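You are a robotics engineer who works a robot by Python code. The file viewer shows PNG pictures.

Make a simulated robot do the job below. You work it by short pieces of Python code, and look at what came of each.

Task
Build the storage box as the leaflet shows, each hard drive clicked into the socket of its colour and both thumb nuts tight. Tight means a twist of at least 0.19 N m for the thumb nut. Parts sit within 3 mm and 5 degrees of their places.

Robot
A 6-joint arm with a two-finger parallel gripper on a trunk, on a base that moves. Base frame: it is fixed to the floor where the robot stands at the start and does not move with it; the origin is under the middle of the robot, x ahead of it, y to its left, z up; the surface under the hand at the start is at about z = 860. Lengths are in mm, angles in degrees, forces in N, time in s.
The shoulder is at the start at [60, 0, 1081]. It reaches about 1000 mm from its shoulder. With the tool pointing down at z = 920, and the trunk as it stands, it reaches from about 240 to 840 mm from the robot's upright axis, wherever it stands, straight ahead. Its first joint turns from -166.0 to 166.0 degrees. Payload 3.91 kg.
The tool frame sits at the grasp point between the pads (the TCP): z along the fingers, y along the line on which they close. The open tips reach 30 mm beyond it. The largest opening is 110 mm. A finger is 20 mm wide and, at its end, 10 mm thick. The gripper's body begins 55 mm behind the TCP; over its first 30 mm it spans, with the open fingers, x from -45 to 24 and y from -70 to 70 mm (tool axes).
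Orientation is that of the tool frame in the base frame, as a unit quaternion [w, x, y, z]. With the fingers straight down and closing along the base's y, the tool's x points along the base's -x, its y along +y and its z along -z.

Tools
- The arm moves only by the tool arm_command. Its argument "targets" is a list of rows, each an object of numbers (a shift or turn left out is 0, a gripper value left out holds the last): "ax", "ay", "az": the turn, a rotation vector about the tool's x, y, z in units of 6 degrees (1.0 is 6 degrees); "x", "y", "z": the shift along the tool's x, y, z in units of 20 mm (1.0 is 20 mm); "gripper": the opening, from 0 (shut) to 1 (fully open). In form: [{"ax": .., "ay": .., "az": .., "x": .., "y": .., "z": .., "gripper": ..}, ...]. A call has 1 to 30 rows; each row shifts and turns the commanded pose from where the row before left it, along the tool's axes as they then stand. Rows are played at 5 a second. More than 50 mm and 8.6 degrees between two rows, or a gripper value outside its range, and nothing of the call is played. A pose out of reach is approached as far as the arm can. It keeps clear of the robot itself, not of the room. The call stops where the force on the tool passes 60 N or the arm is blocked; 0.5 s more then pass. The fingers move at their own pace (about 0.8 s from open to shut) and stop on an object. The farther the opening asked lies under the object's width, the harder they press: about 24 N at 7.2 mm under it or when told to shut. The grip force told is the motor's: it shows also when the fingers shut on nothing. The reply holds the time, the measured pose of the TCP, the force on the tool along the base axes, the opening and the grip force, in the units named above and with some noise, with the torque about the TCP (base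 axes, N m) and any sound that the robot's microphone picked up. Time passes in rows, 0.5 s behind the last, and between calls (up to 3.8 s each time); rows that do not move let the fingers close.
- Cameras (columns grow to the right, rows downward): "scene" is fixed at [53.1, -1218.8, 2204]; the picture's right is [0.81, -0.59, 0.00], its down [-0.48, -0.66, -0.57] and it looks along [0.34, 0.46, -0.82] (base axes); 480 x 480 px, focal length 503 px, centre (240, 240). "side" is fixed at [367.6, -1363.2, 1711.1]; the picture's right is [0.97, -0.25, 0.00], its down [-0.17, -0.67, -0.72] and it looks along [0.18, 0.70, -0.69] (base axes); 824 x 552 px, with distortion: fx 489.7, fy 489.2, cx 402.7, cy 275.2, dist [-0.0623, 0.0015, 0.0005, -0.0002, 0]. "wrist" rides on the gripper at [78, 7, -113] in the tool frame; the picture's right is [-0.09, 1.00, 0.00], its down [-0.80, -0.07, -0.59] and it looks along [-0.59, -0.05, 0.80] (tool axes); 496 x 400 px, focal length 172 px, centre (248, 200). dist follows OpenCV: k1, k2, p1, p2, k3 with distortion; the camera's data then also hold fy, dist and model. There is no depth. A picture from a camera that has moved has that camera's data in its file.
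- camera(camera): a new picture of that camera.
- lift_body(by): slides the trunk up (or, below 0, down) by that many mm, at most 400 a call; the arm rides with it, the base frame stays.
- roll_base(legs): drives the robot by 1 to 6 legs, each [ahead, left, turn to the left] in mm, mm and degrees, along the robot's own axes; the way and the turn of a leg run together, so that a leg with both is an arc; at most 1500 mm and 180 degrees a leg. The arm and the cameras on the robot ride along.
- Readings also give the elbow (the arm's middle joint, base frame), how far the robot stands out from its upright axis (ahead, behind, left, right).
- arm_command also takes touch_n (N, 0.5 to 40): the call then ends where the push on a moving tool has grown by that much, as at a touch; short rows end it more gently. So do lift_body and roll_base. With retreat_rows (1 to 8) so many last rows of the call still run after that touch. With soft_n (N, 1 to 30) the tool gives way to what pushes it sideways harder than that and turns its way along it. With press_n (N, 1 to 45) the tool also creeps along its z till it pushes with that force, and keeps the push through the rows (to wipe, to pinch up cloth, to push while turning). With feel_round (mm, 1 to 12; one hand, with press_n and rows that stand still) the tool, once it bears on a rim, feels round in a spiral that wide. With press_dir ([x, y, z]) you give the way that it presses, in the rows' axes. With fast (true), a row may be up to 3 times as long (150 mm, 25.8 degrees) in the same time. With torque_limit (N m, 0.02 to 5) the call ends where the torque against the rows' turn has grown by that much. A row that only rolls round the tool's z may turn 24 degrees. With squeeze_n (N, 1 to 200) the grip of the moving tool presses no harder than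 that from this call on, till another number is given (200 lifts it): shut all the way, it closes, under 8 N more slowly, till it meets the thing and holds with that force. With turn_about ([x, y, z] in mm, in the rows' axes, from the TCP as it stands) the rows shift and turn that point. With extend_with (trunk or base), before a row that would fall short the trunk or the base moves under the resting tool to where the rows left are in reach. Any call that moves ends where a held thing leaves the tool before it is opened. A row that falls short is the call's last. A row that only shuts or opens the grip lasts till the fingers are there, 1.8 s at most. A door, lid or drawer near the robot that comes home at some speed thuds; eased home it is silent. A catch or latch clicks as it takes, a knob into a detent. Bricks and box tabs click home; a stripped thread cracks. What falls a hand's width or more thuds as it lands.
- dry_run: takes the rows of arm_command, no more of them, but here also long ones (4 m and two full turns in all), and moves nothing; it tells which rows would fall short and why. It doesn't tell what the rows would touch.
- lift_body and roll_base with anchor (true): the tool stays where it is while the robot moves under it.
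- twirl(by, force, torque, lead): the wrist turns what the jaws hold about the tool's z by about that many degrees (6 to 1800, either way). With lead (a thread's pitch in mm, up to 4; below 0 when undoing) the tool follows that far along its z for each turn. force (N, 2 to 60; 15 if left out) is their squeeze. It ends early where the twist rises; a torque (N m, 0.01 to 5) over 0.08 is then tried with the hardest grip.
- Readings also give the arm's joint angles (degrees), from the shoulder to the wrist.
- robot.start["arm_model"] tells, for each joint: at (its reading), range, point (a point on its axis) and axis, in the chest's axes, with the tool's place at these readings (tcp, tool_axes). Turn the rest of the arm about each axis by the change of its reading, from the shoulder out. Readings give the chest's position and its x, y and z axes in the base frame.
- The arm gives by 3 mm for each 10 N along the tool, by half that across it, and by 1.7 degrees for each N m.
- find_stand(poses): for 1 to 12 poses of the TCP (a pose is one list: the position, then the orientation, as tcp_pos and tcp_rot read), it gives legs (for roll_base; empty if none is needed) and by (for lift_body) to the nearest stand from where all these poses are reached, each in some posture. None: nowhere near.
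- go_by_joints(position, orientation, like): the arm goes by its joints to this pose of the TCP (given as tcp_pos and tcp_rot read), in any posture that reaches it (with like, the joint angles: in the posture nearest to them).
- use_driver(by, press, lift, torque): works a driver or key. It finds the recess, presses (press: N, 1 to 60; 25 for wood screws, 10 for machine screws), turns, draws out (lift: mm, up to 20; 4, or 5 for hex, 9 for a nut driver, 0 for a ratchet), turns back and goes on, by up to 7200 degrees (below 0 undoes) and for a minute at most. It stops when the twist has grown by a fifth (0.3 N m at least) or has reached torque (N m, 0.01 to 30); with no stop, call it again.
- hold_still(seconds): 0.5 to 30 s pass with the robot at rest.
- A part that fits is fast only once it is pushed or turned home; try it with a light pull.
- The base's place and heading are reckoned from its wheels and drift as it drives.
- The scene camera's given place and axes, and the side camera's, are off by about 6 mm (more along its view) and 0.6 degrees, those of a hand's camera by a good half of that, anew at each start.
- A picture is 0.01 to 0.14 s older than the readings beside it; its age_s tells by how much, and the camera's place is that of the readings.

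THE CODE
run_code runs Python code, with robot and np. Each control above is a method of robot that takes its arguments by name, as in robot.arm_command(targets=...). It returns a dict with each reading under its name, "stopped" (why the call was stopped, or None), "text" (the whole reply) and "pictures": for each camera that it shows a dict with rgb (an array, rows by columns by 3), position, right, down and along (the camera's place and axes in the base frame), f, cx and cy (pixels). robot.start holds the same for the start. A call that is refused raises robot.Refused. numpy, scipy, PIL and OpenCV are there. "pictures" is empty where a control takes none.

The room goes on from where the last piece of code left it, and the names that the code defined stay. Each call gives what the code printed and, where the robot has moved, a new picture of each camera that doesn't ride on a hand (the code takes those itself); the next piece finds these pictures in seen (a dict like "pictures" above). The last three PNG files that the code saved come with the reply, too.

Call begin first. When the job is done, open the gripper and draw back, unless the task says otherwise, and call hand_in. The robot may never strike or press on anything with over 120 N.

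Request:
begin()

```text
The code runs in /workdir/runs/start0.
clock: 0.0
tcp_pos: [491.2, 125.0, 1192.0]
tcp_rot: [0.0, 0.001, 1.0, 0.0]
wrist_force: [-0.3, 0.6, 0.0]
torque: [-0.03, -0.02, -0.02]
grip_width: 109.9
gripper_force: 0.1
joint angles: [-24.5, 19.4, 0.0, 79.7, 0.0, 80.9, 24.5]
elbow: [146.8, 38.1, 1506.8]
trunk travel left (down, up): [-496.0, 44.0]
robot x, y, heading: [2.6, -1.7, -0.1]
stands out: [539.0, 280.0, 280.0, 280.0]
chest position: [1.9, -0.1, 1081.2]
chest axes: [[1.0, 0.0, -0.0007], [0.0, 1.0, -0.0004], [0.0007, 0.0004, 1.0]]
at 0 s; pictures: scene, side
```

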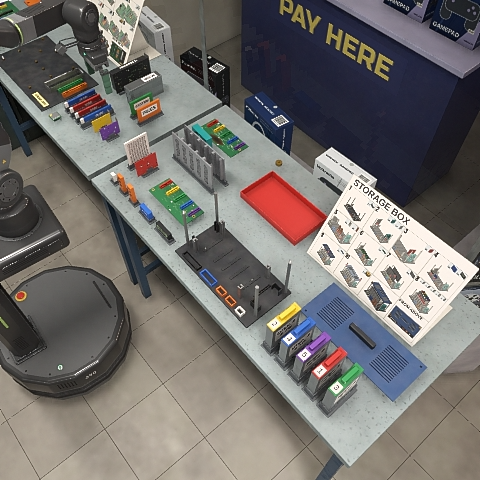

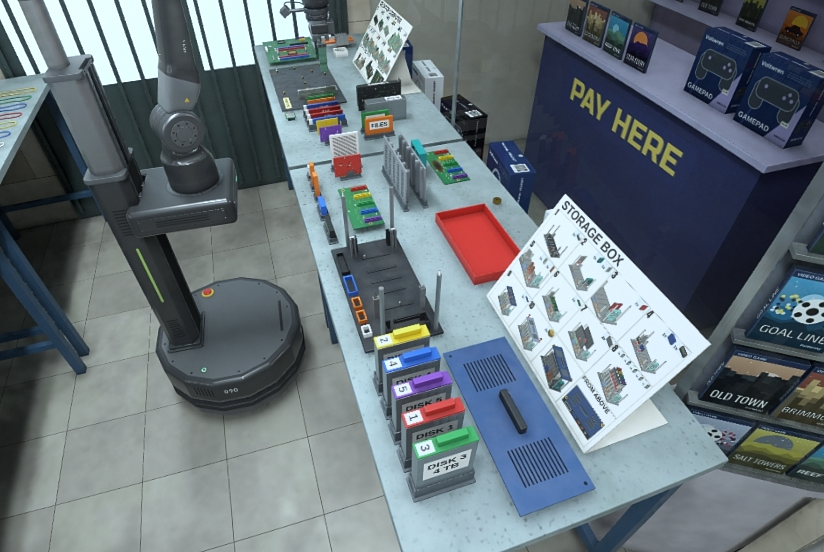

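```python
import json, cv2
from PIL import Image
print(robot.start.keys())
for k,v in robot.start.items():
    if k!='pictures': print(k, v)
for k,v in robot.start['pictures'].items():
    print(k,{a:(b if a!='rgb' else b.shape) for a,b in v.items()})
r=robot.camera(camera='wrist')
print(r.keys())
print(r['text'])
p=r['pictures']['wrist']
print({a:(b if a!='rgb' else b.shape) for a,b in p.items()})
Image.fromarray(p['rgb']).resize((992,800),Image.LANCZOS).save('w.png')
s=robot.start['pictures']['side']['rgb']
Image.fromarray(s[100:552,280:750]).resize((470*3,452*3),Image.LANCZOS).save('s.png')
s=robot.start['pictures']['scene']['rgb']
Image.fromarray(s[90:430,90:480]).resize((390*3,340*3),Image.LANCZOS).save('c.png')
```

```text
dict_keys(['stopped', 'text', 'clock', 'tcp_pos', 'tcp_rot', 'wrist_force', 'torque', 'grip_width', 'gripper_force', 'joint angles', 'elbow', 'trunk travel left (down, up)', 'robot x, y, heading', 'stands out', 'chest position', 'chest axes', 'pictures', 'arm_model'])
stopped None
text clock: 0.0
tcp_pos: [491.2, 125.0, 1192.0]
tcp_rot: [0.0, 0.001, 1.0, 0.0]
wrist_force: [-0.3, 0.6, 0.0]
torque: [-0.03, -0.02, -0.02]
grip_width: 109.9
gripper_force: 0.1
joint angles: [-24.5, 19.4, 0.0, 79.7, 0.0, 80.9, 24.5]
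elbow: [146.8, 38.1, 1506.8]
trunk travel left (down, up): [-496.0, 44.0]
robot x, y, heading: [2.6, -1.7, -0.1]
stands out: [539.0, 280.0, 280.0, 280.0]
chest position: [1.9, -0.1, 1081.2]
chest axes: [[1.0, 0.0, -0.0007], [0.0, 1.0, -0.0004], [0.0007, 0.0004, 1.0]]
clock 0.0
tcp_pos [491.2, 125.0, 1192.0]
tcp_rot [0.0, 0.001, 1.0, 0.0]
wrist_force [-0.3, 0.6, 0.0]
torque [-0.03, -0.02, -0.02]
grip_width 109.9
gripper_force 0.1
joint angles [-24.5, 19.4, 0.0, 79.7, 0.0, 80.9, 24.5]
elbow [146.8, 38.1, 1506.8]
trunk travel left (down, up) [-496.0, 44.0]
robot x, y, heading [2.6, -1.7, -0.1]
stands out [539.0, 280.0, 280.0, 280.0]
chest position [1.9, -0.1, 1081.2]
chest axes [[1.0, 0.0, -0.0007], [0.0, 1.0, -0.0004], [0.0007, 0.0004, 1.0]]
arm_model {'at': [-24.53, 19.39, 0.0, 79.73, -0.01, 80.88, 24.52], 'range': [[-164.0, 164.0], [-84.0, 118.0], [0.0, 0.0], [2.0, 152.0], [-164.0, 164.0], [-115.0, 115.0], [-172.0, 172.0]], 'point': [[59.4, -0.4, -179.8], [59.3, -0.5, 0.2], [98.1, 17.3, 121.9], [146.0, 39.0, 422.4], [242.3, 83.0, 354.9], [489.2, 124.1, 316.3], [489.3, 124.1, 246.3]], 'axis': [[0.0007, 0.0004, -1.0], [-0.4151, 0.9098, 0.0001], [0.0, 0.0, 0.0], [-0.4151, 0.9098, 0.0001], [0.8984, 0.4099, -0.1577], [-0.4151, 0.9098, 0.0], [0.0008, 0.0004, -1.0]], 'slides': [False, False, False, False, False, False, False], 'tcp': [489.4, 124.2, 111.3], 'tool_axes': [[-1.0, -0.0001, -0.0008], [-0.0001, 1.0, 0.0004], [0.0008, 0.0004, -1.0]]}
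scene {'position': array([   53.1, -1218.8,  2204. ]), 'right': array([ 0.8085, -0.5884,  0.    ]), 'down': array([-0.4814, -0.6615, -0.575 ]), 'along': array([ 0.3383,  0.4649, -0.8182]), 'f': 503.1, 'cx': 240.0, 'cy': 240.0, 'age_s': 0.022, 'rgb': (480, 480, 3)}
wrist {'position': array([ 413.3,  132.3, 1303.6]), 'right': array([8.86e-02, 9.96e-01, 1.00e-04]), 'down': array([ 0.8021, -0.0715,  0.5929]), 'along': array([ 0.5906, -0.0525, -0.8052]), 'f': 172.3, 'cx': 248.0, 'cy': 200.0, 'age_s': 0.041, 'rgb': (400, 496, 3)}
side {'position': array([  367.6, -1363.2,  1711.1]), 'right': array([ 0.9687, -0.2484,  0.    ]), 'down': array([-0.1725, -0.6728, -0.7194]), 'along': array([ 0.1787,  0.6969, -0.6946]), 'f': 489.7, 'cx': 402.7, 'cy': 275.2, 'fy': 489.2, 'dist': array([-0.0623,  0.0015,  0.0005, -0.0002,  0.    ]), 'model': 'radial', 'age_s': 0.029, 'rgb': (552, 824, 3)}
dict_keys(['stopped', 'text', 'taken', 'pictures'])
taken
{'position': array([ 413.3,  132.3, 1303.6]), 'right': array([8.86e-02, 9.96e-01, 1.00e-04]), 'down': array([ 0.8021, -0.0715,  0.5929]), 'along': array([ 0.5906, -0.0525, -0.8052]), 'f': 172.3, 'cx': 248.0, 'cy': 200.0, 'age_s': 0.041, 'rgb': (400, 496, 3)}
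at 0 s; pictures: w.png, s.png, c.png
```

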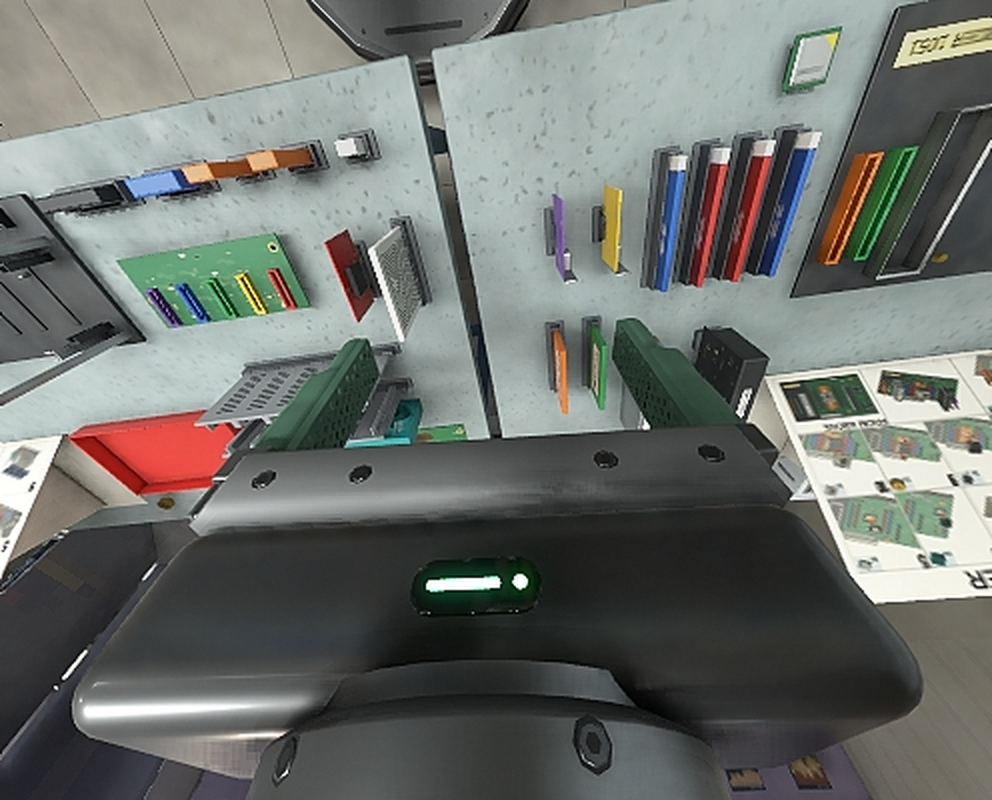

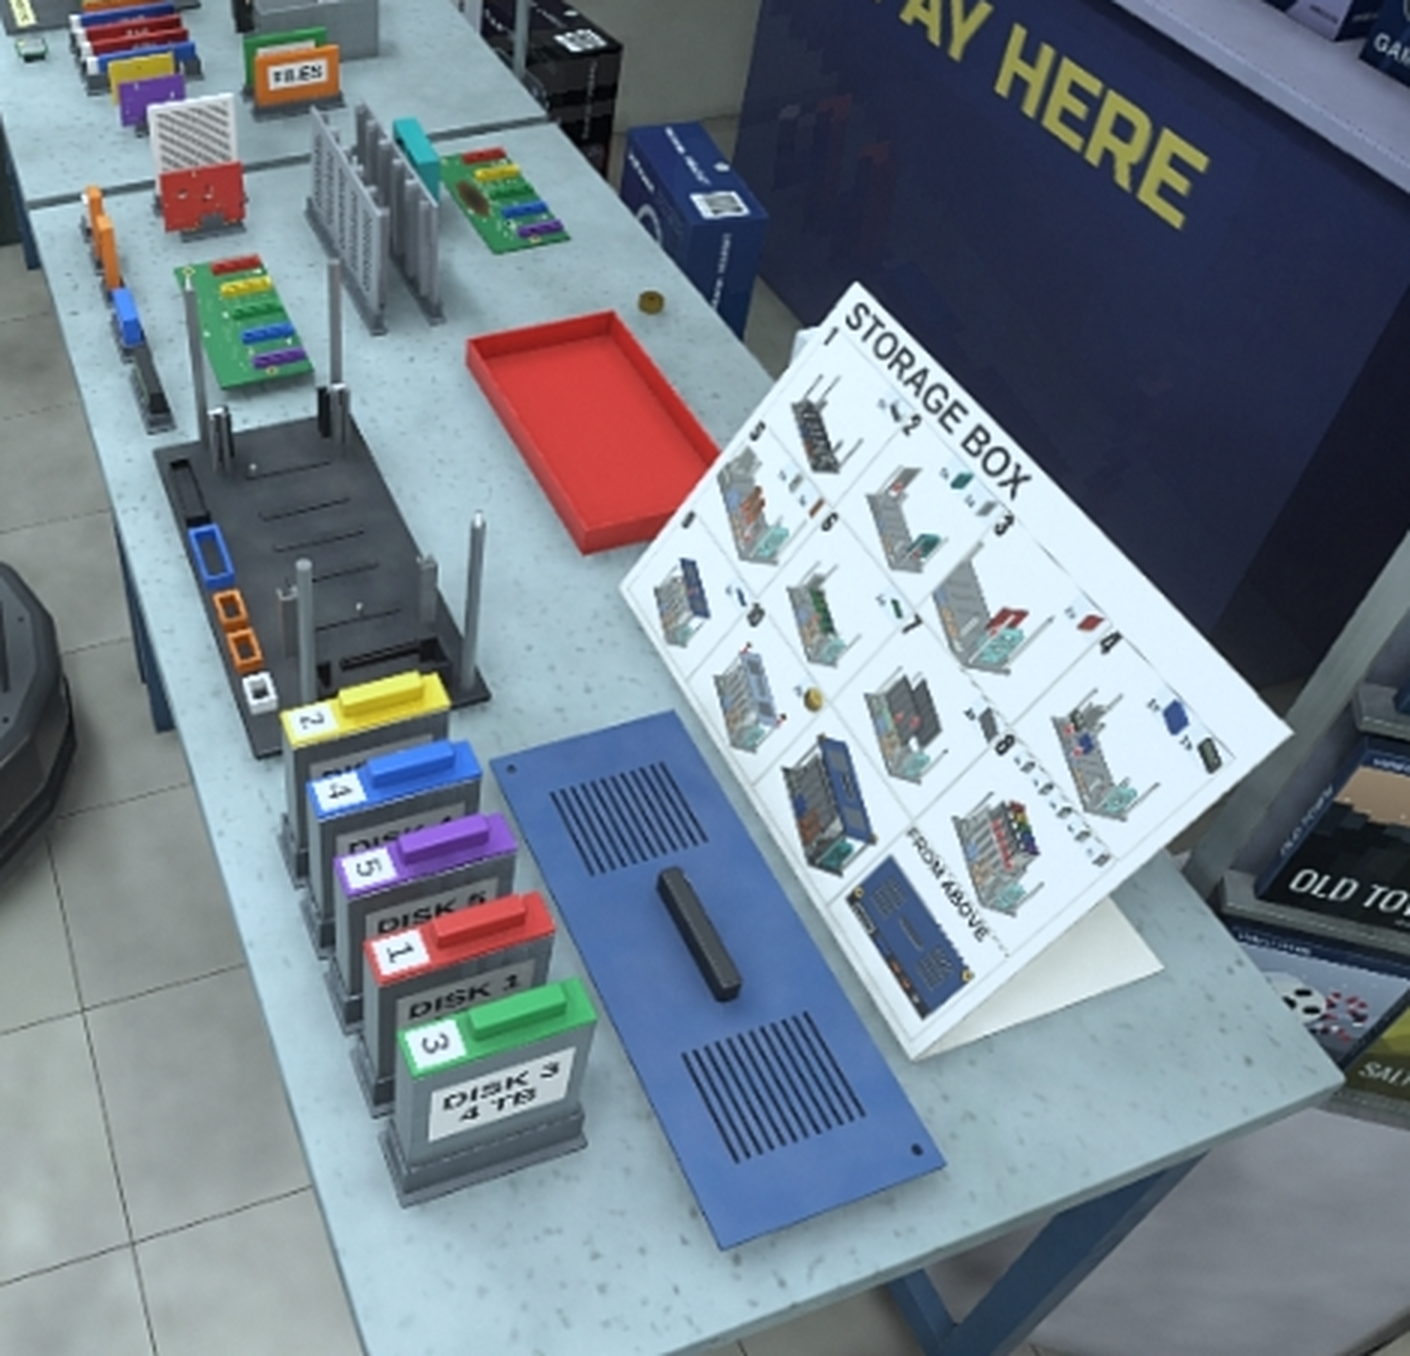

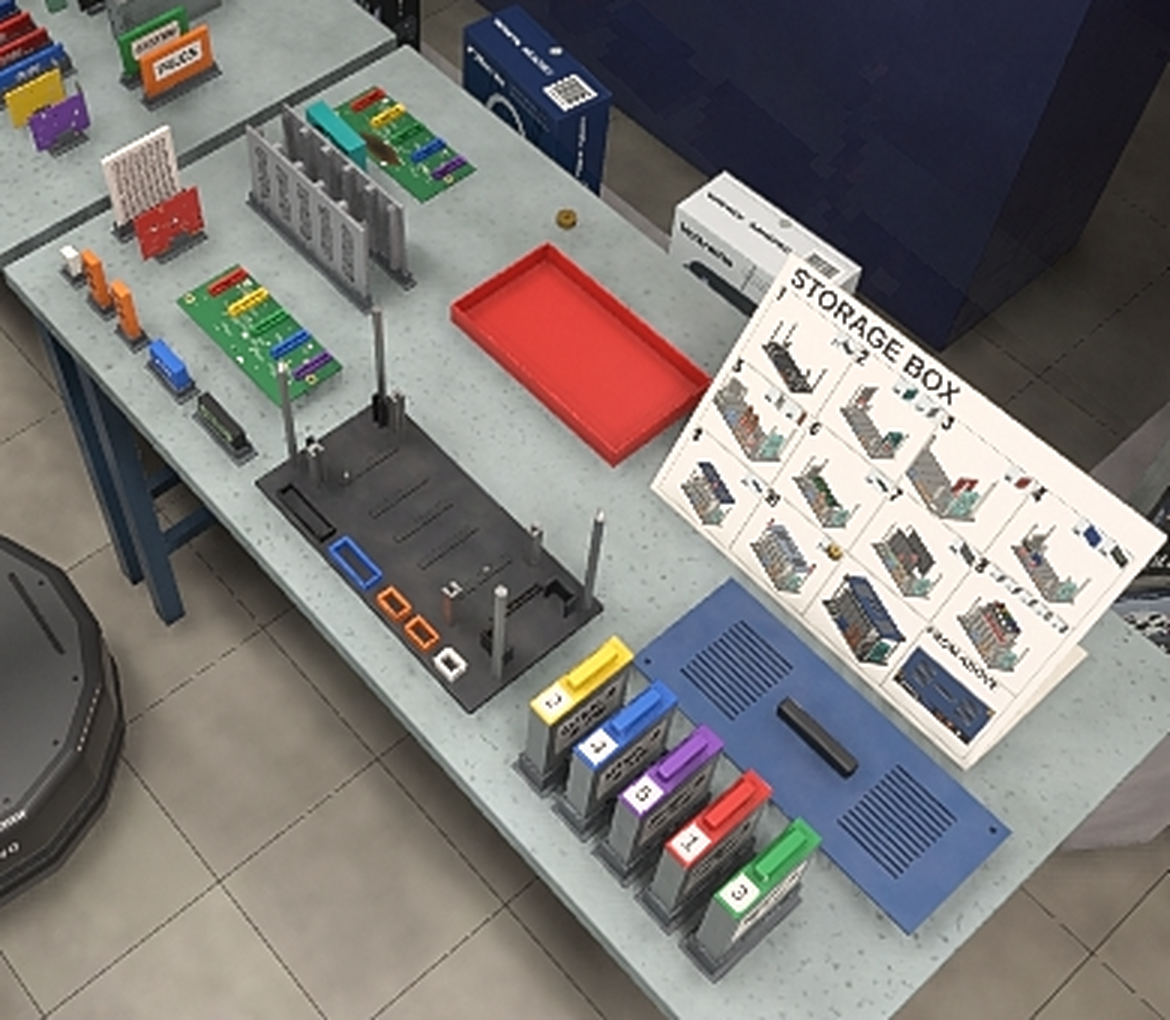

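```python
helpers = r'''
import numpy as np, cv2, json, pickle, time
from PIL import Image, ImageDraw
from scipy.spatial.transform import Rotation as Rot
np.set_printoptions(precision=2, suppress=True, linewidth=160)
def q2R(q):
    return Rot.from_quat([q[1],q[2],q[3],q[0]]).as_matrix()
def R2q(R):
    q=Rot.from_matrix(R).as_quat(); return [float(q[3]),float(q[0]),float(q[1]),float(q[2])]
def ray(p,u,v):
    if 'dist' in p:
        K=np.array([[p['f'],0,p['cx']],[0,p.get('fy',p['f']),p['cy']],[0,0,1]])
        x,y=cv2.undistortPoints(np.array([[[u,v]]],float),K,np.array(p['dist'],float))[0,0]
    else:
        x=(u-p['cx'])/p['f']; y=(v-p['cy'])/p['f']
    d=x*np.array(p['right'])+y*np.array(p['down'])+np.array(p['along'])
    return np.array(p['position'],float), d/np.linalg.norm(d)
def onz(p,u,v,z=860):
    o,d=ray(p,u,v); return o+d*(z-o[2])/d[2]
def proj(p,P):
    P=np.asarray(P,float); d=P-np.array(p['position'])
    z=d@np.array(p['along']); x=d@np.array(p['right'])/z; y=d@np.array(p['down'])/z
    if 'dist' in p:
        k1,k2,p1,p2,k3=p['dist']; r2=x*x+y*y; s=1+k1*r2+k2*r2*r2+k3*r2**3
        x,y=x*s+2*p1*x*y+p2*(r2+2*x*x), y*s+p1*(r2+2*y*y)+2*p2*x*y
    return np.stack([p['cx']+p['f']*x, p['cy']+p.get('fy',p['f'])*y],-1)
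def tri(obs):
    A=np.zeros((3,3)); b=np.zeros(3)
    for p,u,v in obs:
        o,d=ray(p,u,v); M=np.eye(3)-np.outer(d,d); A+=M; b+=M@o
    X=np.linalg.solve(A,b)
    return X,[float(np.round(np.linalg.norm(proj(p,X)-[u,v]),2)) for p,u,v in obs]
'''
open('helpers.py','w').write(helpers); exec(helpers)
S=robot.start['pictures']; sc=S['scene']; sd=S['side']
def c_(x,y): return (90+x/3,90+y/3)
def s_(x,y): return (280+x/3,100+y/3)
pairs={'leaf TL':((793,252),(856,283)),'leaf TR':((1168,535),(1292,732)),'leaf BL':((651,487),(620,587)),'leaf BR':((965,768),(913,1057)),
'base FL':((256,483),(153,451)),'base FR':((472,712),(258,757)),'base BR':((603,606),(490,697)),
'post BR':((600,513),(479,514)),'post FR':((501,591),(303,565)),'post BL':((377,310),(334,260)),'post FL':((283,365),(190,280)),
'nut':((567,217),(651,300)),'lid c':((1011,831),(945,1164)),'lid c2':((910,932),(722,1247)),'lid c3':((731,577),(674,710)),
'disk3':((740,892),(435,1043)),'disk2':((553,702),(310,718)),'tray':((614,462),(586,552))}
for k,(a,b) in pairs.items():
    X,e=tri([(sc,*c_(*a)),(sd,*s_(*b))]); print(k,X,e)
for n,a in {'table FL':(5,270),'table BL':(408,45),'table front':(670,1015),'pcb':(260,335),'pcb2':(410,145),'white':(72,280),'black':(225,440),'red':(170,250),'wall':(310,250)}.items():
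    print(n,onz(sc,*c_(*a)))
```

```text
leaf TL [ 923.42 -600.06 1105.45] [1.3, 1.87]
leaf TR [  958.53 -1028.11  1101.96] [1.28, 2.21]
leaf BL [ 772.02 -608.06  834.38] [1.17, 1.62]
leaf BR [  810.34 -1034.68   821.93] [0.81, 1.3]
base FL [ 423.73 -354.97  843.83] [1.29, 1.6]
base FR [ 449.93 -711.86  844.85] [0.79, 1.1]
base BR [ 634.12 -691.87  834.23] [0.81, 1.14]
post BR [ 614.29 -688.18 1027.93] [1.49, 2.11]
post FR [ 491.98 -696.42 1018.81] [1.07, 1.52]
post BL [ 591.61 -357.1  1019.67] [1.79, 2.27]
post FL [ 470.48 -367.59 1028.23] [1.44, 1.82]
nut [ 948.57 -241.21  838.79] [1.3, 1.66]
lid c [  791.04 -1105.68   832.87] [0.49, 0.82]
lid c2 [  638.65 -1117.69   843.86] [0.13, 0.24]
lid c3 [ 759.43 -748.2   846.44] [1.11, 1.6]
disk3 [  490.25 -1022.63   984.56] [0.53, 0.85]
disk2 [ 472.41 -799.42  988.96] [1.21, 1.75]
tray [ 763.46 -555.35  826.88] [0.9, 1.23]
table FL [335.19  67.2  860.  ]
table BL [953.91 114.82 860.  ]
table front [  411.96 -1047.78   860.  ]
pcb [ 527.26 -195.9   860.  ]
pcb2 [846.01 -42.96 860.  ]
white [392.09   6.28 860.  ]
black [ 417.76 -299.58  860.  ]
red [509.73 -20.23 860.  ]
wall [ 645.57 -119.09  860.  ]
at 0 s; pictures: none, as the robot has not moved
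```

```python
h2 = r'''
ST={}
def upd(r):
    if 'tcp_pos' in r:
        ST['p']=np.array(r['tcp_pos'],float); ST['R']=q2R(r['tcp_rot']); ST['r']=r
    return r
def brief(r,tag=''):
    R=q2R(r['tcp_rot'])
    ex=[l for l in r['text'].split('\n') if l.split(':')[0] not in ('clock','tcp_pos','tcp_rot','wrist_force','torque','grip_width','gripper_force','joint angles','elbow','trunk travel left (down, up)','robot x, y, heading','stands out','chest position','chest axes')]
    print(tag,'t',r['clock'],'p',r['tcp_pos'],'yaw %.1f'%np.degrees(np.arctan2(-R[1,0],-R[0,0])),'z',np.round(R[:,2],3).tolist(),'F',r['wrist_force'],'T',r['torque'],'w',r['grip_width'],'gf',r['gripper_force'],'|',' ; '.join(ex))
def Rdown(yaw=0,pitch=0,roll=0):
    # yaw about base z; pitch>0 tips fingers toward tool -x (forward at yaw 0)
    R0=np.array([[-1,0,0],[0,1,0],[0,0,-1.]])
    return Rot.from_euler('z',yaw,degrees=True).as_matrix()@R0@Rot.from_euler('y',-pitch,degrees=True).as_matrix()@Rot.from_euler('x',roll,degrees=True).as_matrix()
def mkrows(p0,R0,p1,R1,step=35,astep=7.5,n=None,ease=True):
    p0=np.array(p0,float);p1=np.array(p1,float)
    rv=Rot.from_matrix(R0.T@R1).as_rotvec(); ang=np.degrees(np.linalg.norm(rv)); d=np.linalg.norm(p1-p0)
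    if n is None: n=int(max(1,np.ceil(d/step),np.ceil(ang/astep)))
    fr=np.ones(n)
    if ease and n>=3: fr=np.r_[0.4,np.ones(n-1),0.45,0.15]
    fr=fr/fr.sum()
    rows=[];R=R0.copy()
    for f in fr:
        s=R.T@(p1-p0)*f/20; a=np.degrees(rv)*f/6
        rows.append(dict(x=float(s[0]),y=float(s[1]),z=float(s[2]),ax=float(a[0]),ay=float(a[1]),az=float(a[2])))
        R=R@Rot.from_rotvec(rv*f).as_matrix()
    return rows
def cmd(rows,**kw):
    r=None
    for i in range(0,len(rows),30):
        r=upd(robot.arm_command(targets=rows[i:i+30],**kw))
        if r['stopped']: break
    return r
def still(n=2,**kw): return cmd([dict(x=0) for _ in range(n)],**kw)
def goto(p=None,R=None,step=35,astep=7.5,g=None,v=True,settle=0,**kw):
    p=ST['p'] if p is None else np.array(p,float); R=ST['R'] if R is None else R
    rows=mkrows(ST['p'],ST['R'],p,R,step,astep)
    if g is not None: rows[0]['gripper']=g/110
    rows+= [dict(x=0) for _ in range(settle)]
    r=cmd(rows,**kw)
    if v or r['stopped']: brief(r)
    return r
def dry(p,R):
    r=robot.dry_run(targets=mkrows(ST['p'],ST['R'],p,R,60,15,ease=False)[:30]); return r['text']
def grip(w,n=1,**kw):
    r=cmd([dict(gripper=w/110)]+[dict(x=0) for _ in range(n)],**kw); brief(r,'grip'); return r
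PICS={}
def snap(name=None,cam='wrist',scale=2,save=True):
    p=robot.camera(camera=cam)['pictures'][cam]; p=dict(p)
    p['tcp']=ST['p'].copy(); p['R']=ST['R'].copy()
    if name:
        PICS[name]=p
        if save:
            im=Image.fromarray(p['rgb']); im.resize((im.width*scale,im.height*scale),Image.LANCZOS).save(name+'.png')
    return p
def crop(p,x0,y0,x1,y1,k,fn):
    Image.fromarray(p['rgb'][y0:y1,x0:x1]).resize(((x1-x0)*k,(y1-y0)*k),Image.BICUBIC).save(fn)
'''
open('h2.py','w').write(h2); exec(h2)
upd(robot.start)
r=upd(robot.lift_body(by=40)); brief(r)
r=upd(robot.roll_base(legs=[[0,-480,0],[70,0,4.5]])); print(r['text'])
snap('w1');
```

```text
 t 1.1 p [491.9, 124.6, 1231.5] yaw -0.1 z [-0.002, 0.0, -1.0] F [0.2, -0.2, 0.4] T [-0.04, 0.04, 0.02] w 109.9 gf 0.1 | 
clock: 5.0
tcp_pos: [550.5, -315.8, 1231.3]
tcp_rot: [0.0, -0.038, 0.999, -0.001]
wrist_force: [0.5, 0.0, 0.0]
torque: [-0.02, -0.02, -0.01]
grip_width: 109.9
gripper_force: 0.1
joint angles: [-24.5, 19.5, 0.0, 79.7, 0.0, 80.9, 24.5]
elbow: [211.7, -426.3, 1542.7]
trunk travel left (down, up): [-536.0, 4.0]
robot x, y, heading: [72.5, -477.2, 4.3]
stands out: [540.0, 280.0, 280.0, 280.0]
chest position: [69.4, -478.0, 1121.0]
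chest axes: [[0.9971, 0.076, -0.001], [-0.076, 0.9971, -0.0005], [0.001, 0.0006, 1.0]]
at 5 s; pictures: scene, side, w1.png
```

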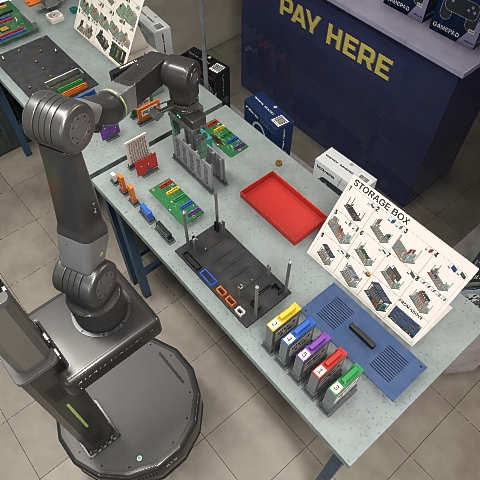

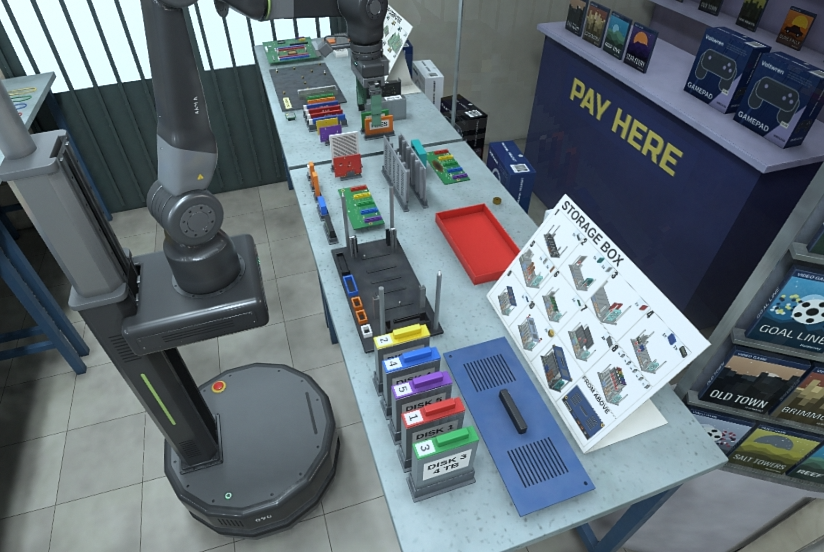

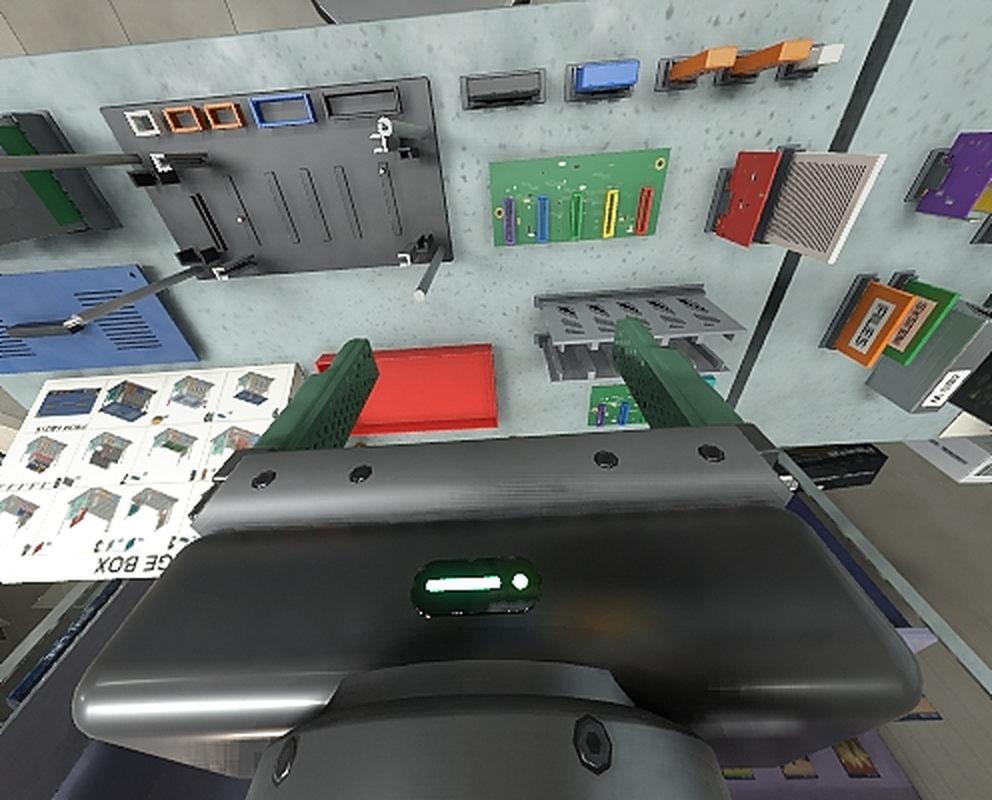

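```python
goto([600,-800,1230],Rdown(4.5,0))
R=Rdown(4.5,35)
print(dry([760,-820,1075],R))
goto([700,-820,1150],R)
goto([760,-820,1075],R,settle=2)
snap('L0');
```

```text
t 9.3 p [595.8, -799.0, 1229.6] yaw 4.4 z [0.0, -0.002, -1.0] F [-0.1, 0.8, 0.5] T [0.01, 0.02, 0.01] w 109.9 gf 0.1 | joints allow a turn about the tool's z of: [200.0, -140.0]
every row is in reach
 t 11.0 p [700.7, -819.4, 1151.2] yaw 4.3 z [0.567, 0.049, -0.822] F [0.1, 0.1, 0.5] T [0.03, -0.03, 0.0] w 109.9 gf 0.0 | joints allow a turn about the tool's z of: [220.0, -120.0]
 t 12.5 p [760.8, -819.8, 1073.7] yaw 4.5 z [0.571, 0.048, -0.82] F [0.3, 0.0, 0.5] T [0.0, 0.05, 0.01] w 109.9 gf 0.1 | mean force: [0.01, 0.06, -0.07] ; joints allow a turn about the tool's z of: [220.0, -120.0]
at 13 s; pictures: scene, side, L0.png
```

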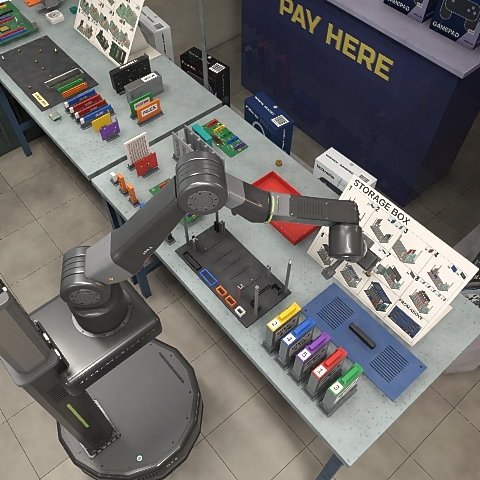

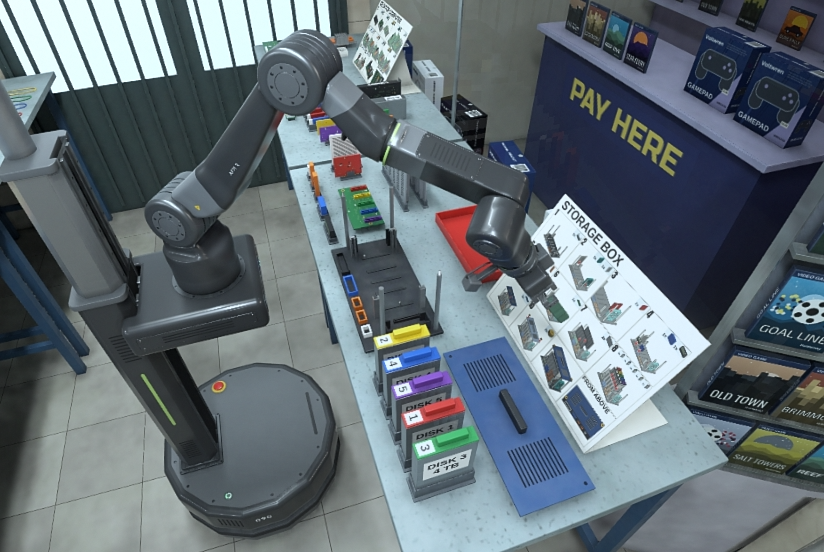

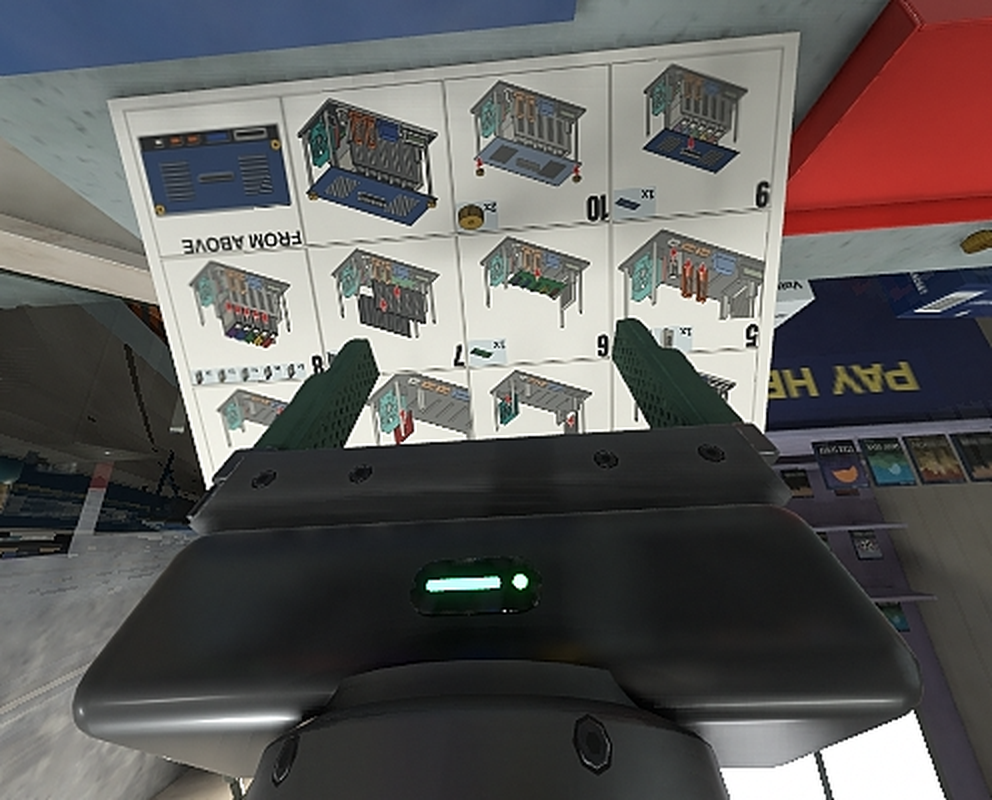

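```python
R=Rdown(4.5,35)
goto([790,-820,1190],R,settle=2)
snap('L1');
```

```text
t 14.2 p [789.9, -820.9, 1191.6] yaw 4.7 z [0.576, 0.042, -0.816] F [0.3, -0.2, -0.9] T [0.02, 0.0, 0.01] w 109.9 gf 0.1 | mean force: [-0.1, 0.52, 0.37] ; joints allow a turn about the tool's z of: [210.0, -130.0]
at 14 s; pictures: scene, side, L1.png
```

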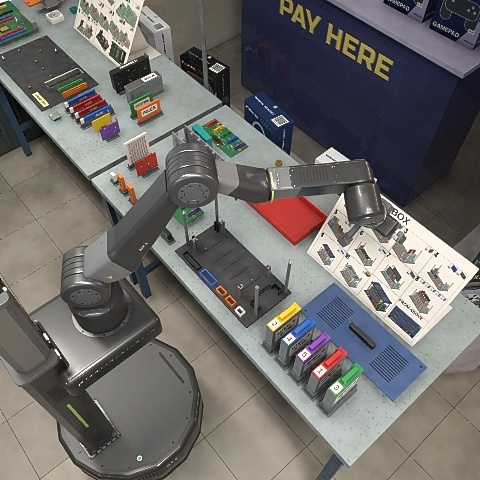

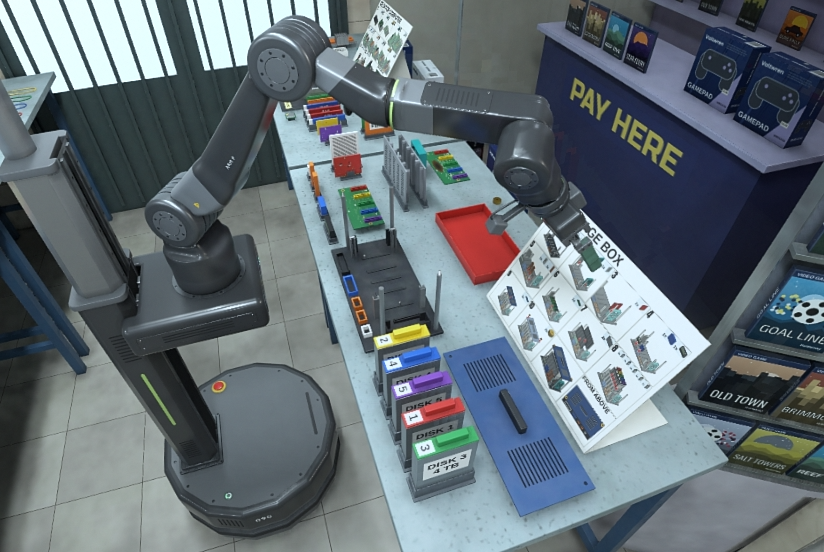

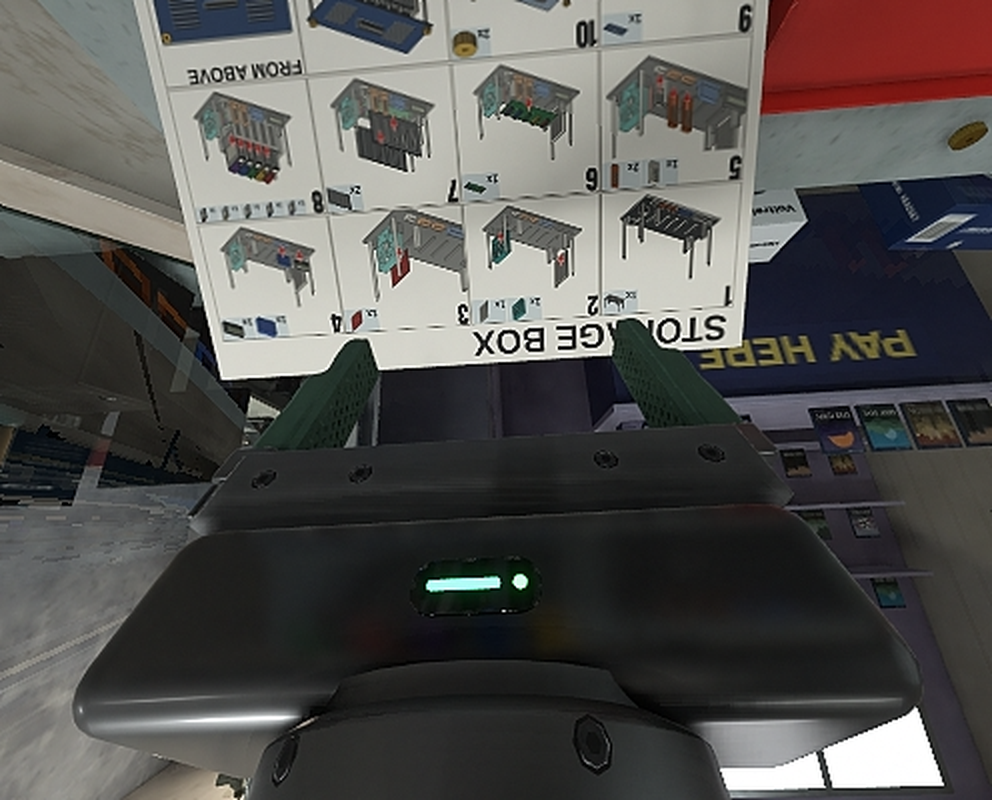

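```python
L0,L1=PICS['L0'],PICS['L1']
pts=[((612,218),(602,48)),((456,233),(451,62)),((305,246),(305,77)),((465,366),(463,204)),((780,206),(748,34)),((165,256),(169,87))]
XX=[]
for a,b in pts:
    X,e=tri([(L0,a[0]/2,a[1]/2),(L1,b[0]/2,b[1]/2)]); print(X,e); XX.append(X)
n=np.array([-0.868,-0.075,0.49]); n/=np.linalg.norm(n)
def onplane(p,u,v,P0,n):
    o,d=ray(p,u,v); return o+d*((P0-o)@n)/(d@n)
P0=np.mean(XX,0)
print([(X-P0)@n for X in XX])
for p,u,v in [(L0,799,32),(L0,108,100),(L1,742,347),(L1,219,380)]: print(onplane(p,u/2,v/2,P0,n))
```

```text
[ 807.02 -737.88  941.19] [0.58, 0.6]
[ 810.   -839.97  946.12] [0.12, 0.14]
[ 817.04 -940.76  945.33] [0.32, 0.3]
[ 856.6  -838.29 1019.07] [0.97, 0.95]
[ 794.3  -644.79  951.62] [3.34, 3.4]
[  821.58 -1036.22   944.8 ] [0.89, 0.9]
[np.float64(-6.5614223062956825), np.float64(0.9222725732852971), np.float64(1.9867716838599039), np.float64(-3.905557521263362), np.float64(2.6130466019612992), np.float64(4.944888968452325)]
[ 750.65 -638.85  869.88]
[  780.56 -1055.44   859.1 ]
[ 894.62 -630.6  1126.17]
[  927.74 -1046.75  1121.15]
at 14 s; pictures: none, as the robot has not moved
```

```python
BL=np.array([752,-636,866.]);BR=np.array([782,-1055,862.]);TL=np.array([896,-628,1124.])
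ex=(BR-BL)/np.linalg.norm(BR-BL); ex[2]=0; ex/=np.linalg.norm(ex)
up=np.cross(n,ex); up/=np.linalg.norm(up); 
if up[2]<0: up=-up
print(ex,up)
TLp=TL-n*((TL-P0)@n)
def rect(p,u0,u1,v0,v1,k):
    # u along ex from TL, v downward
    U,V=np.meshgrid(np.arange(u0,u1,1/k),np.arange(v0,v1,1/k))
    P=TLp+U[...,None]*ex-V[...,None]*up
    uv=proj(p,P).astype(np.float32)
    return cv2.remap(p['rgb'],uv[...,0]-0.5,uv[...,1]-0.5,cv2.INTER_CUBIC)
goto([740,-820,1200],Rdown(4.5,35))
Rf=Rdown(4.5,35)@Rot.from_euler('z',179,degrees=True).as_matrix()
goto(None,Rf)
def viewpose(u,v,d=65):
    A=TLp+u*ex-v*up
    zt=Rf[:,2]; xt=Rf[:,0]; yt=Rf[:,1]
    c=A-78*xt-7*yt
    t=((c-P0)@n-d)/(zt@n)
    return c-t*zt
for u in (60,160,260,360): print(viewpose(u,85))
print(dry(viewpose(360,85),Rf))
goto(viewpose(160,85,100),Rf,settle=2)
p=snap('L2')
```

```text
[ 0.07 -1.    0.  ] [0.49 0.04 0.87]
 t 15.1 p [739.0, -821.2, 1200.6] yaw 4.4 z [0.573, 0.045, -0.819] F [0.8, -0.7, 0.7] T [-0.01, 0.0, 0.03] w 109.9 gf 0.0 | joints allow a turn about the tool's z of: [210.0, -130.0]
 t 20.6 p [740.5, -819.7, 1199.7] yaw -174.7 z [0.573, 0.045, -0.818] F [0.0, 0.4, -0.2] T [-0.01, 0.0, -0.05] w 109.9 gf 0.0 | joints allow a turn about the tool's z of: [30.0, -310.0]
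[ 773.03 -691.93 1034.  ]
[ 780.99 -791.61 1032.83]
[ 788.94 -891.29 1031.67]
[ 796.9  -990.97 1030.5 ]
every row is in reach
 t 22.3 p [759.9, -794.8, 1062.6] yaw -174.3 z [0.568, 0.042, -0.822] F [-0.2, 0.4, 0.1] T [0.01, 0.02, 0.03] w 109.9 gf 0.0 | mean force: [-0.37, 0.01, -0.05] ; joints allow a turn about the tool's z of: [40.0, -300.0]
at 22 s; pictures: scene, side, L2.png
```

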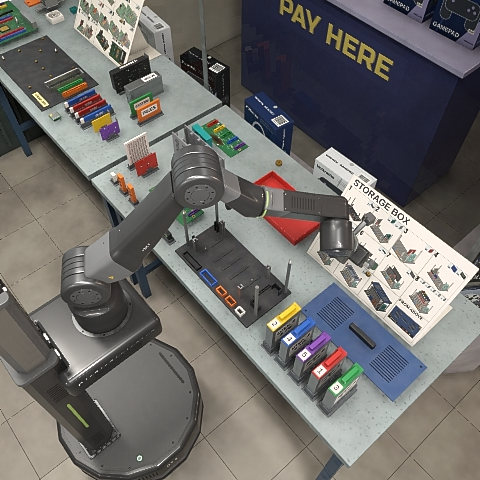

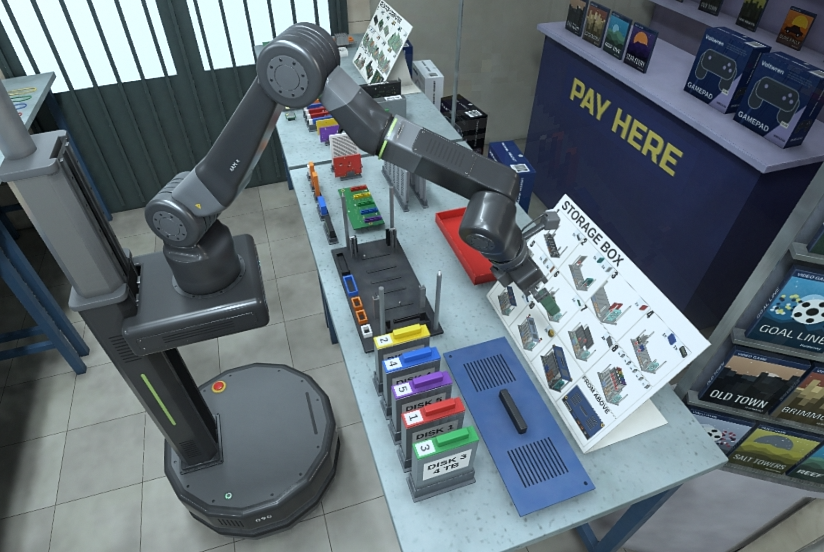

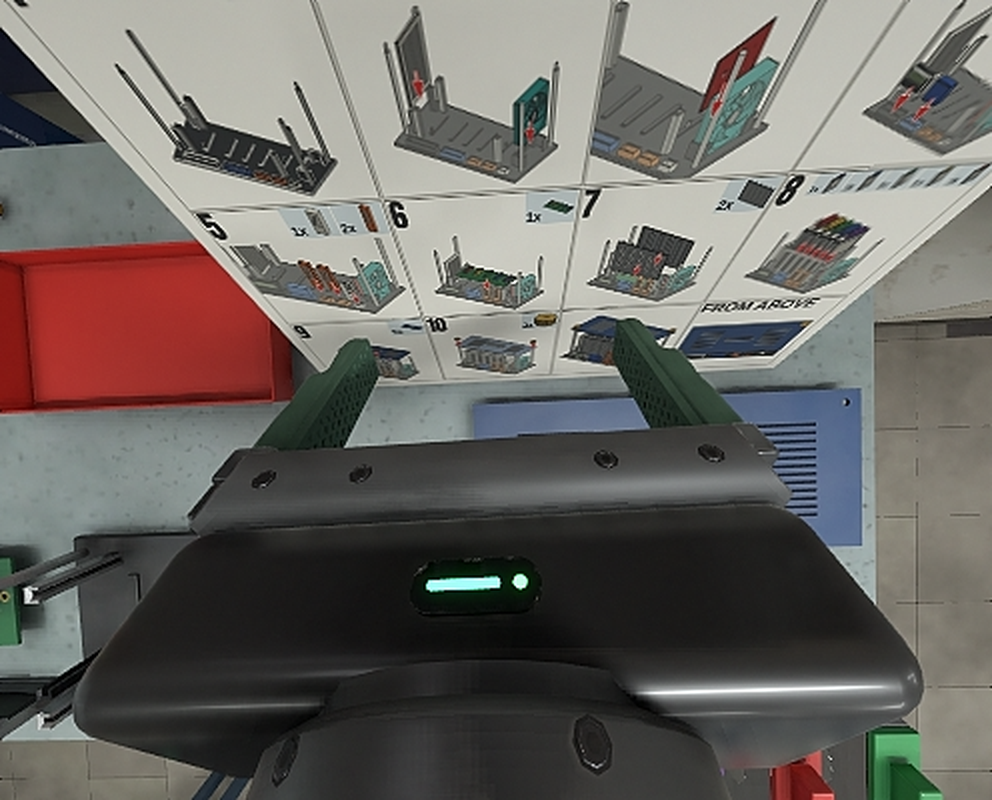

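```python
ims=[]
for i,u in enumerate((60,160,260,360)):
    goto(viewpose(u,62,65),Rf,settle=2,step=25)
    p=snap('La%d'%i,save=False)
    ims.append(rect(p,u-60,u+60,20,140,5))
Image.fromarray(np.vstack([np.hstack(ims[:2]),np.hstack(ims[2:])])).save('row1.png')
ims=[]
for i,u in list(enumerate((85,160,260,360)))[::-1]:
    goto(viewpose(u,112,65),Rf,settle=2,step=25)
    p=snap('Lb%d'%i,save=False)
    u=60+100*i
    ims.insert(0,rect(p,u-60,u+60,110,230,5))
Image.fromarray(np.vstack([np.hstack(ims[:2]),np.hstack(ims[2:])])).save('row2.png')
goto(viewpose(160,62,100),Rf)
```

```text
t 24.2 p [782.1, -691.9, 1054.0] yaw -174.0 z [0.577, 0.05, -0.815] F [0.3, -0.3, 0.4] T [-0.01, 0.02, 0.03] w 109.9 gf 0.1 | mean force: [-0.07, 0.01, -0.13] ; joints allow a turn about the tool's z of: [30.0, -310.0]
 t 25.9 p [790.7, -789.1, 1054.3] yaw -174.3 z [0.567, 0.042, -0.822] F [-0.4, -0.2, 0.0] T [0.0, 0.03, 0.01] w 109.9 gf 0.1 | mean force: [-0.2, 0.08, -0.32] ; joints allow a turn about the tool's z of: [30.0, -300.0]
 t 27.9 p [801.1, -889.9, 1051.6] yaw -174.1 z [0.571, 0.043, -0.82] F [-0.8, -0.4, 0.4] T [0.03, 0.01, -0.01] w 109.9 gf 0.0 | mean force: [-0.24, 0.3, 0.79] ; joints allow a turn about the tool's z of: [40.0, -300.0]
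 t 29.8 p [810.2, -991.8, 1051.4] yaw -174.5 z [0.572, 0.052, -0.818] F [-0.3, 0.7, 0.3] T [0.02, 0.0, 0.01] w 109.9 gf 0.0 | mean force: [0.15, 0.14, 0.28] ; joints allow a turn about the tool's z of: [40.0, -300.0]
 t 31.3 p [783.3, -990.9, 1007.0] yaw -174.1 z [0.575, 0.039, -0.817] F [0.0, 1.2, -0.5] T [0.0, -0.04, 0.02] w 109.9 gf 0.2 | mean force: [-0.24, -0.19, 0.02] ; joints allow a turn about the tool's z of: [40.0, -290.0]
 t 33.0 p [774.7, -891.6, 1007.9] yaw -174.4 z [0.569, 0.044, -0.821] F [-0.4, -0.4, -0.8] T [0.0, 0.0, 0.0] w 109.9 gf 0.0 | mean force: [0.18, 0.15, 0.15] ; joints allow a turn about the tool's z of: [40.0, -290.0]
 t 34.9 p [768.3, -794.2, 1009.5] yaw -174.4 z [0.569, 0.044, -0.821] F [0.3, 0.1, -0.1] T [0.03, -0.03, 0.0] w 109.9 gf 0.1 | mean force: [0.27, 0.46, -0.2] ; joints allow a turn about the tool's z of: [40.0, -300.0]
 t 36.7 p [761.7, -717.8, 1008.8] yaw -174.1 z [0.576, 0.048, -0.816] F [-0.3, 0.2, 0.4] T [-0.04, -0.03, 0.0] w 109.9 gf 0.2 | mean force: [-0.2, 0.05, 0.09] ; joints allow a turn about the tool's z of: [40.0, -300.0]
 t 38.1 p [770.2, -790.9, 1085.9] yaw -174.1 z [0.576, 0.048, -0.816] F [0.4, -0.9, -0.3] T [0.01, -0.03, 0.0] w 109.9 gf 0.0 | joints allow a turn about the tool's z of: [30.0, -300.0]
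at 38 s; pictures: scene, side, row1.png, row2.png
```

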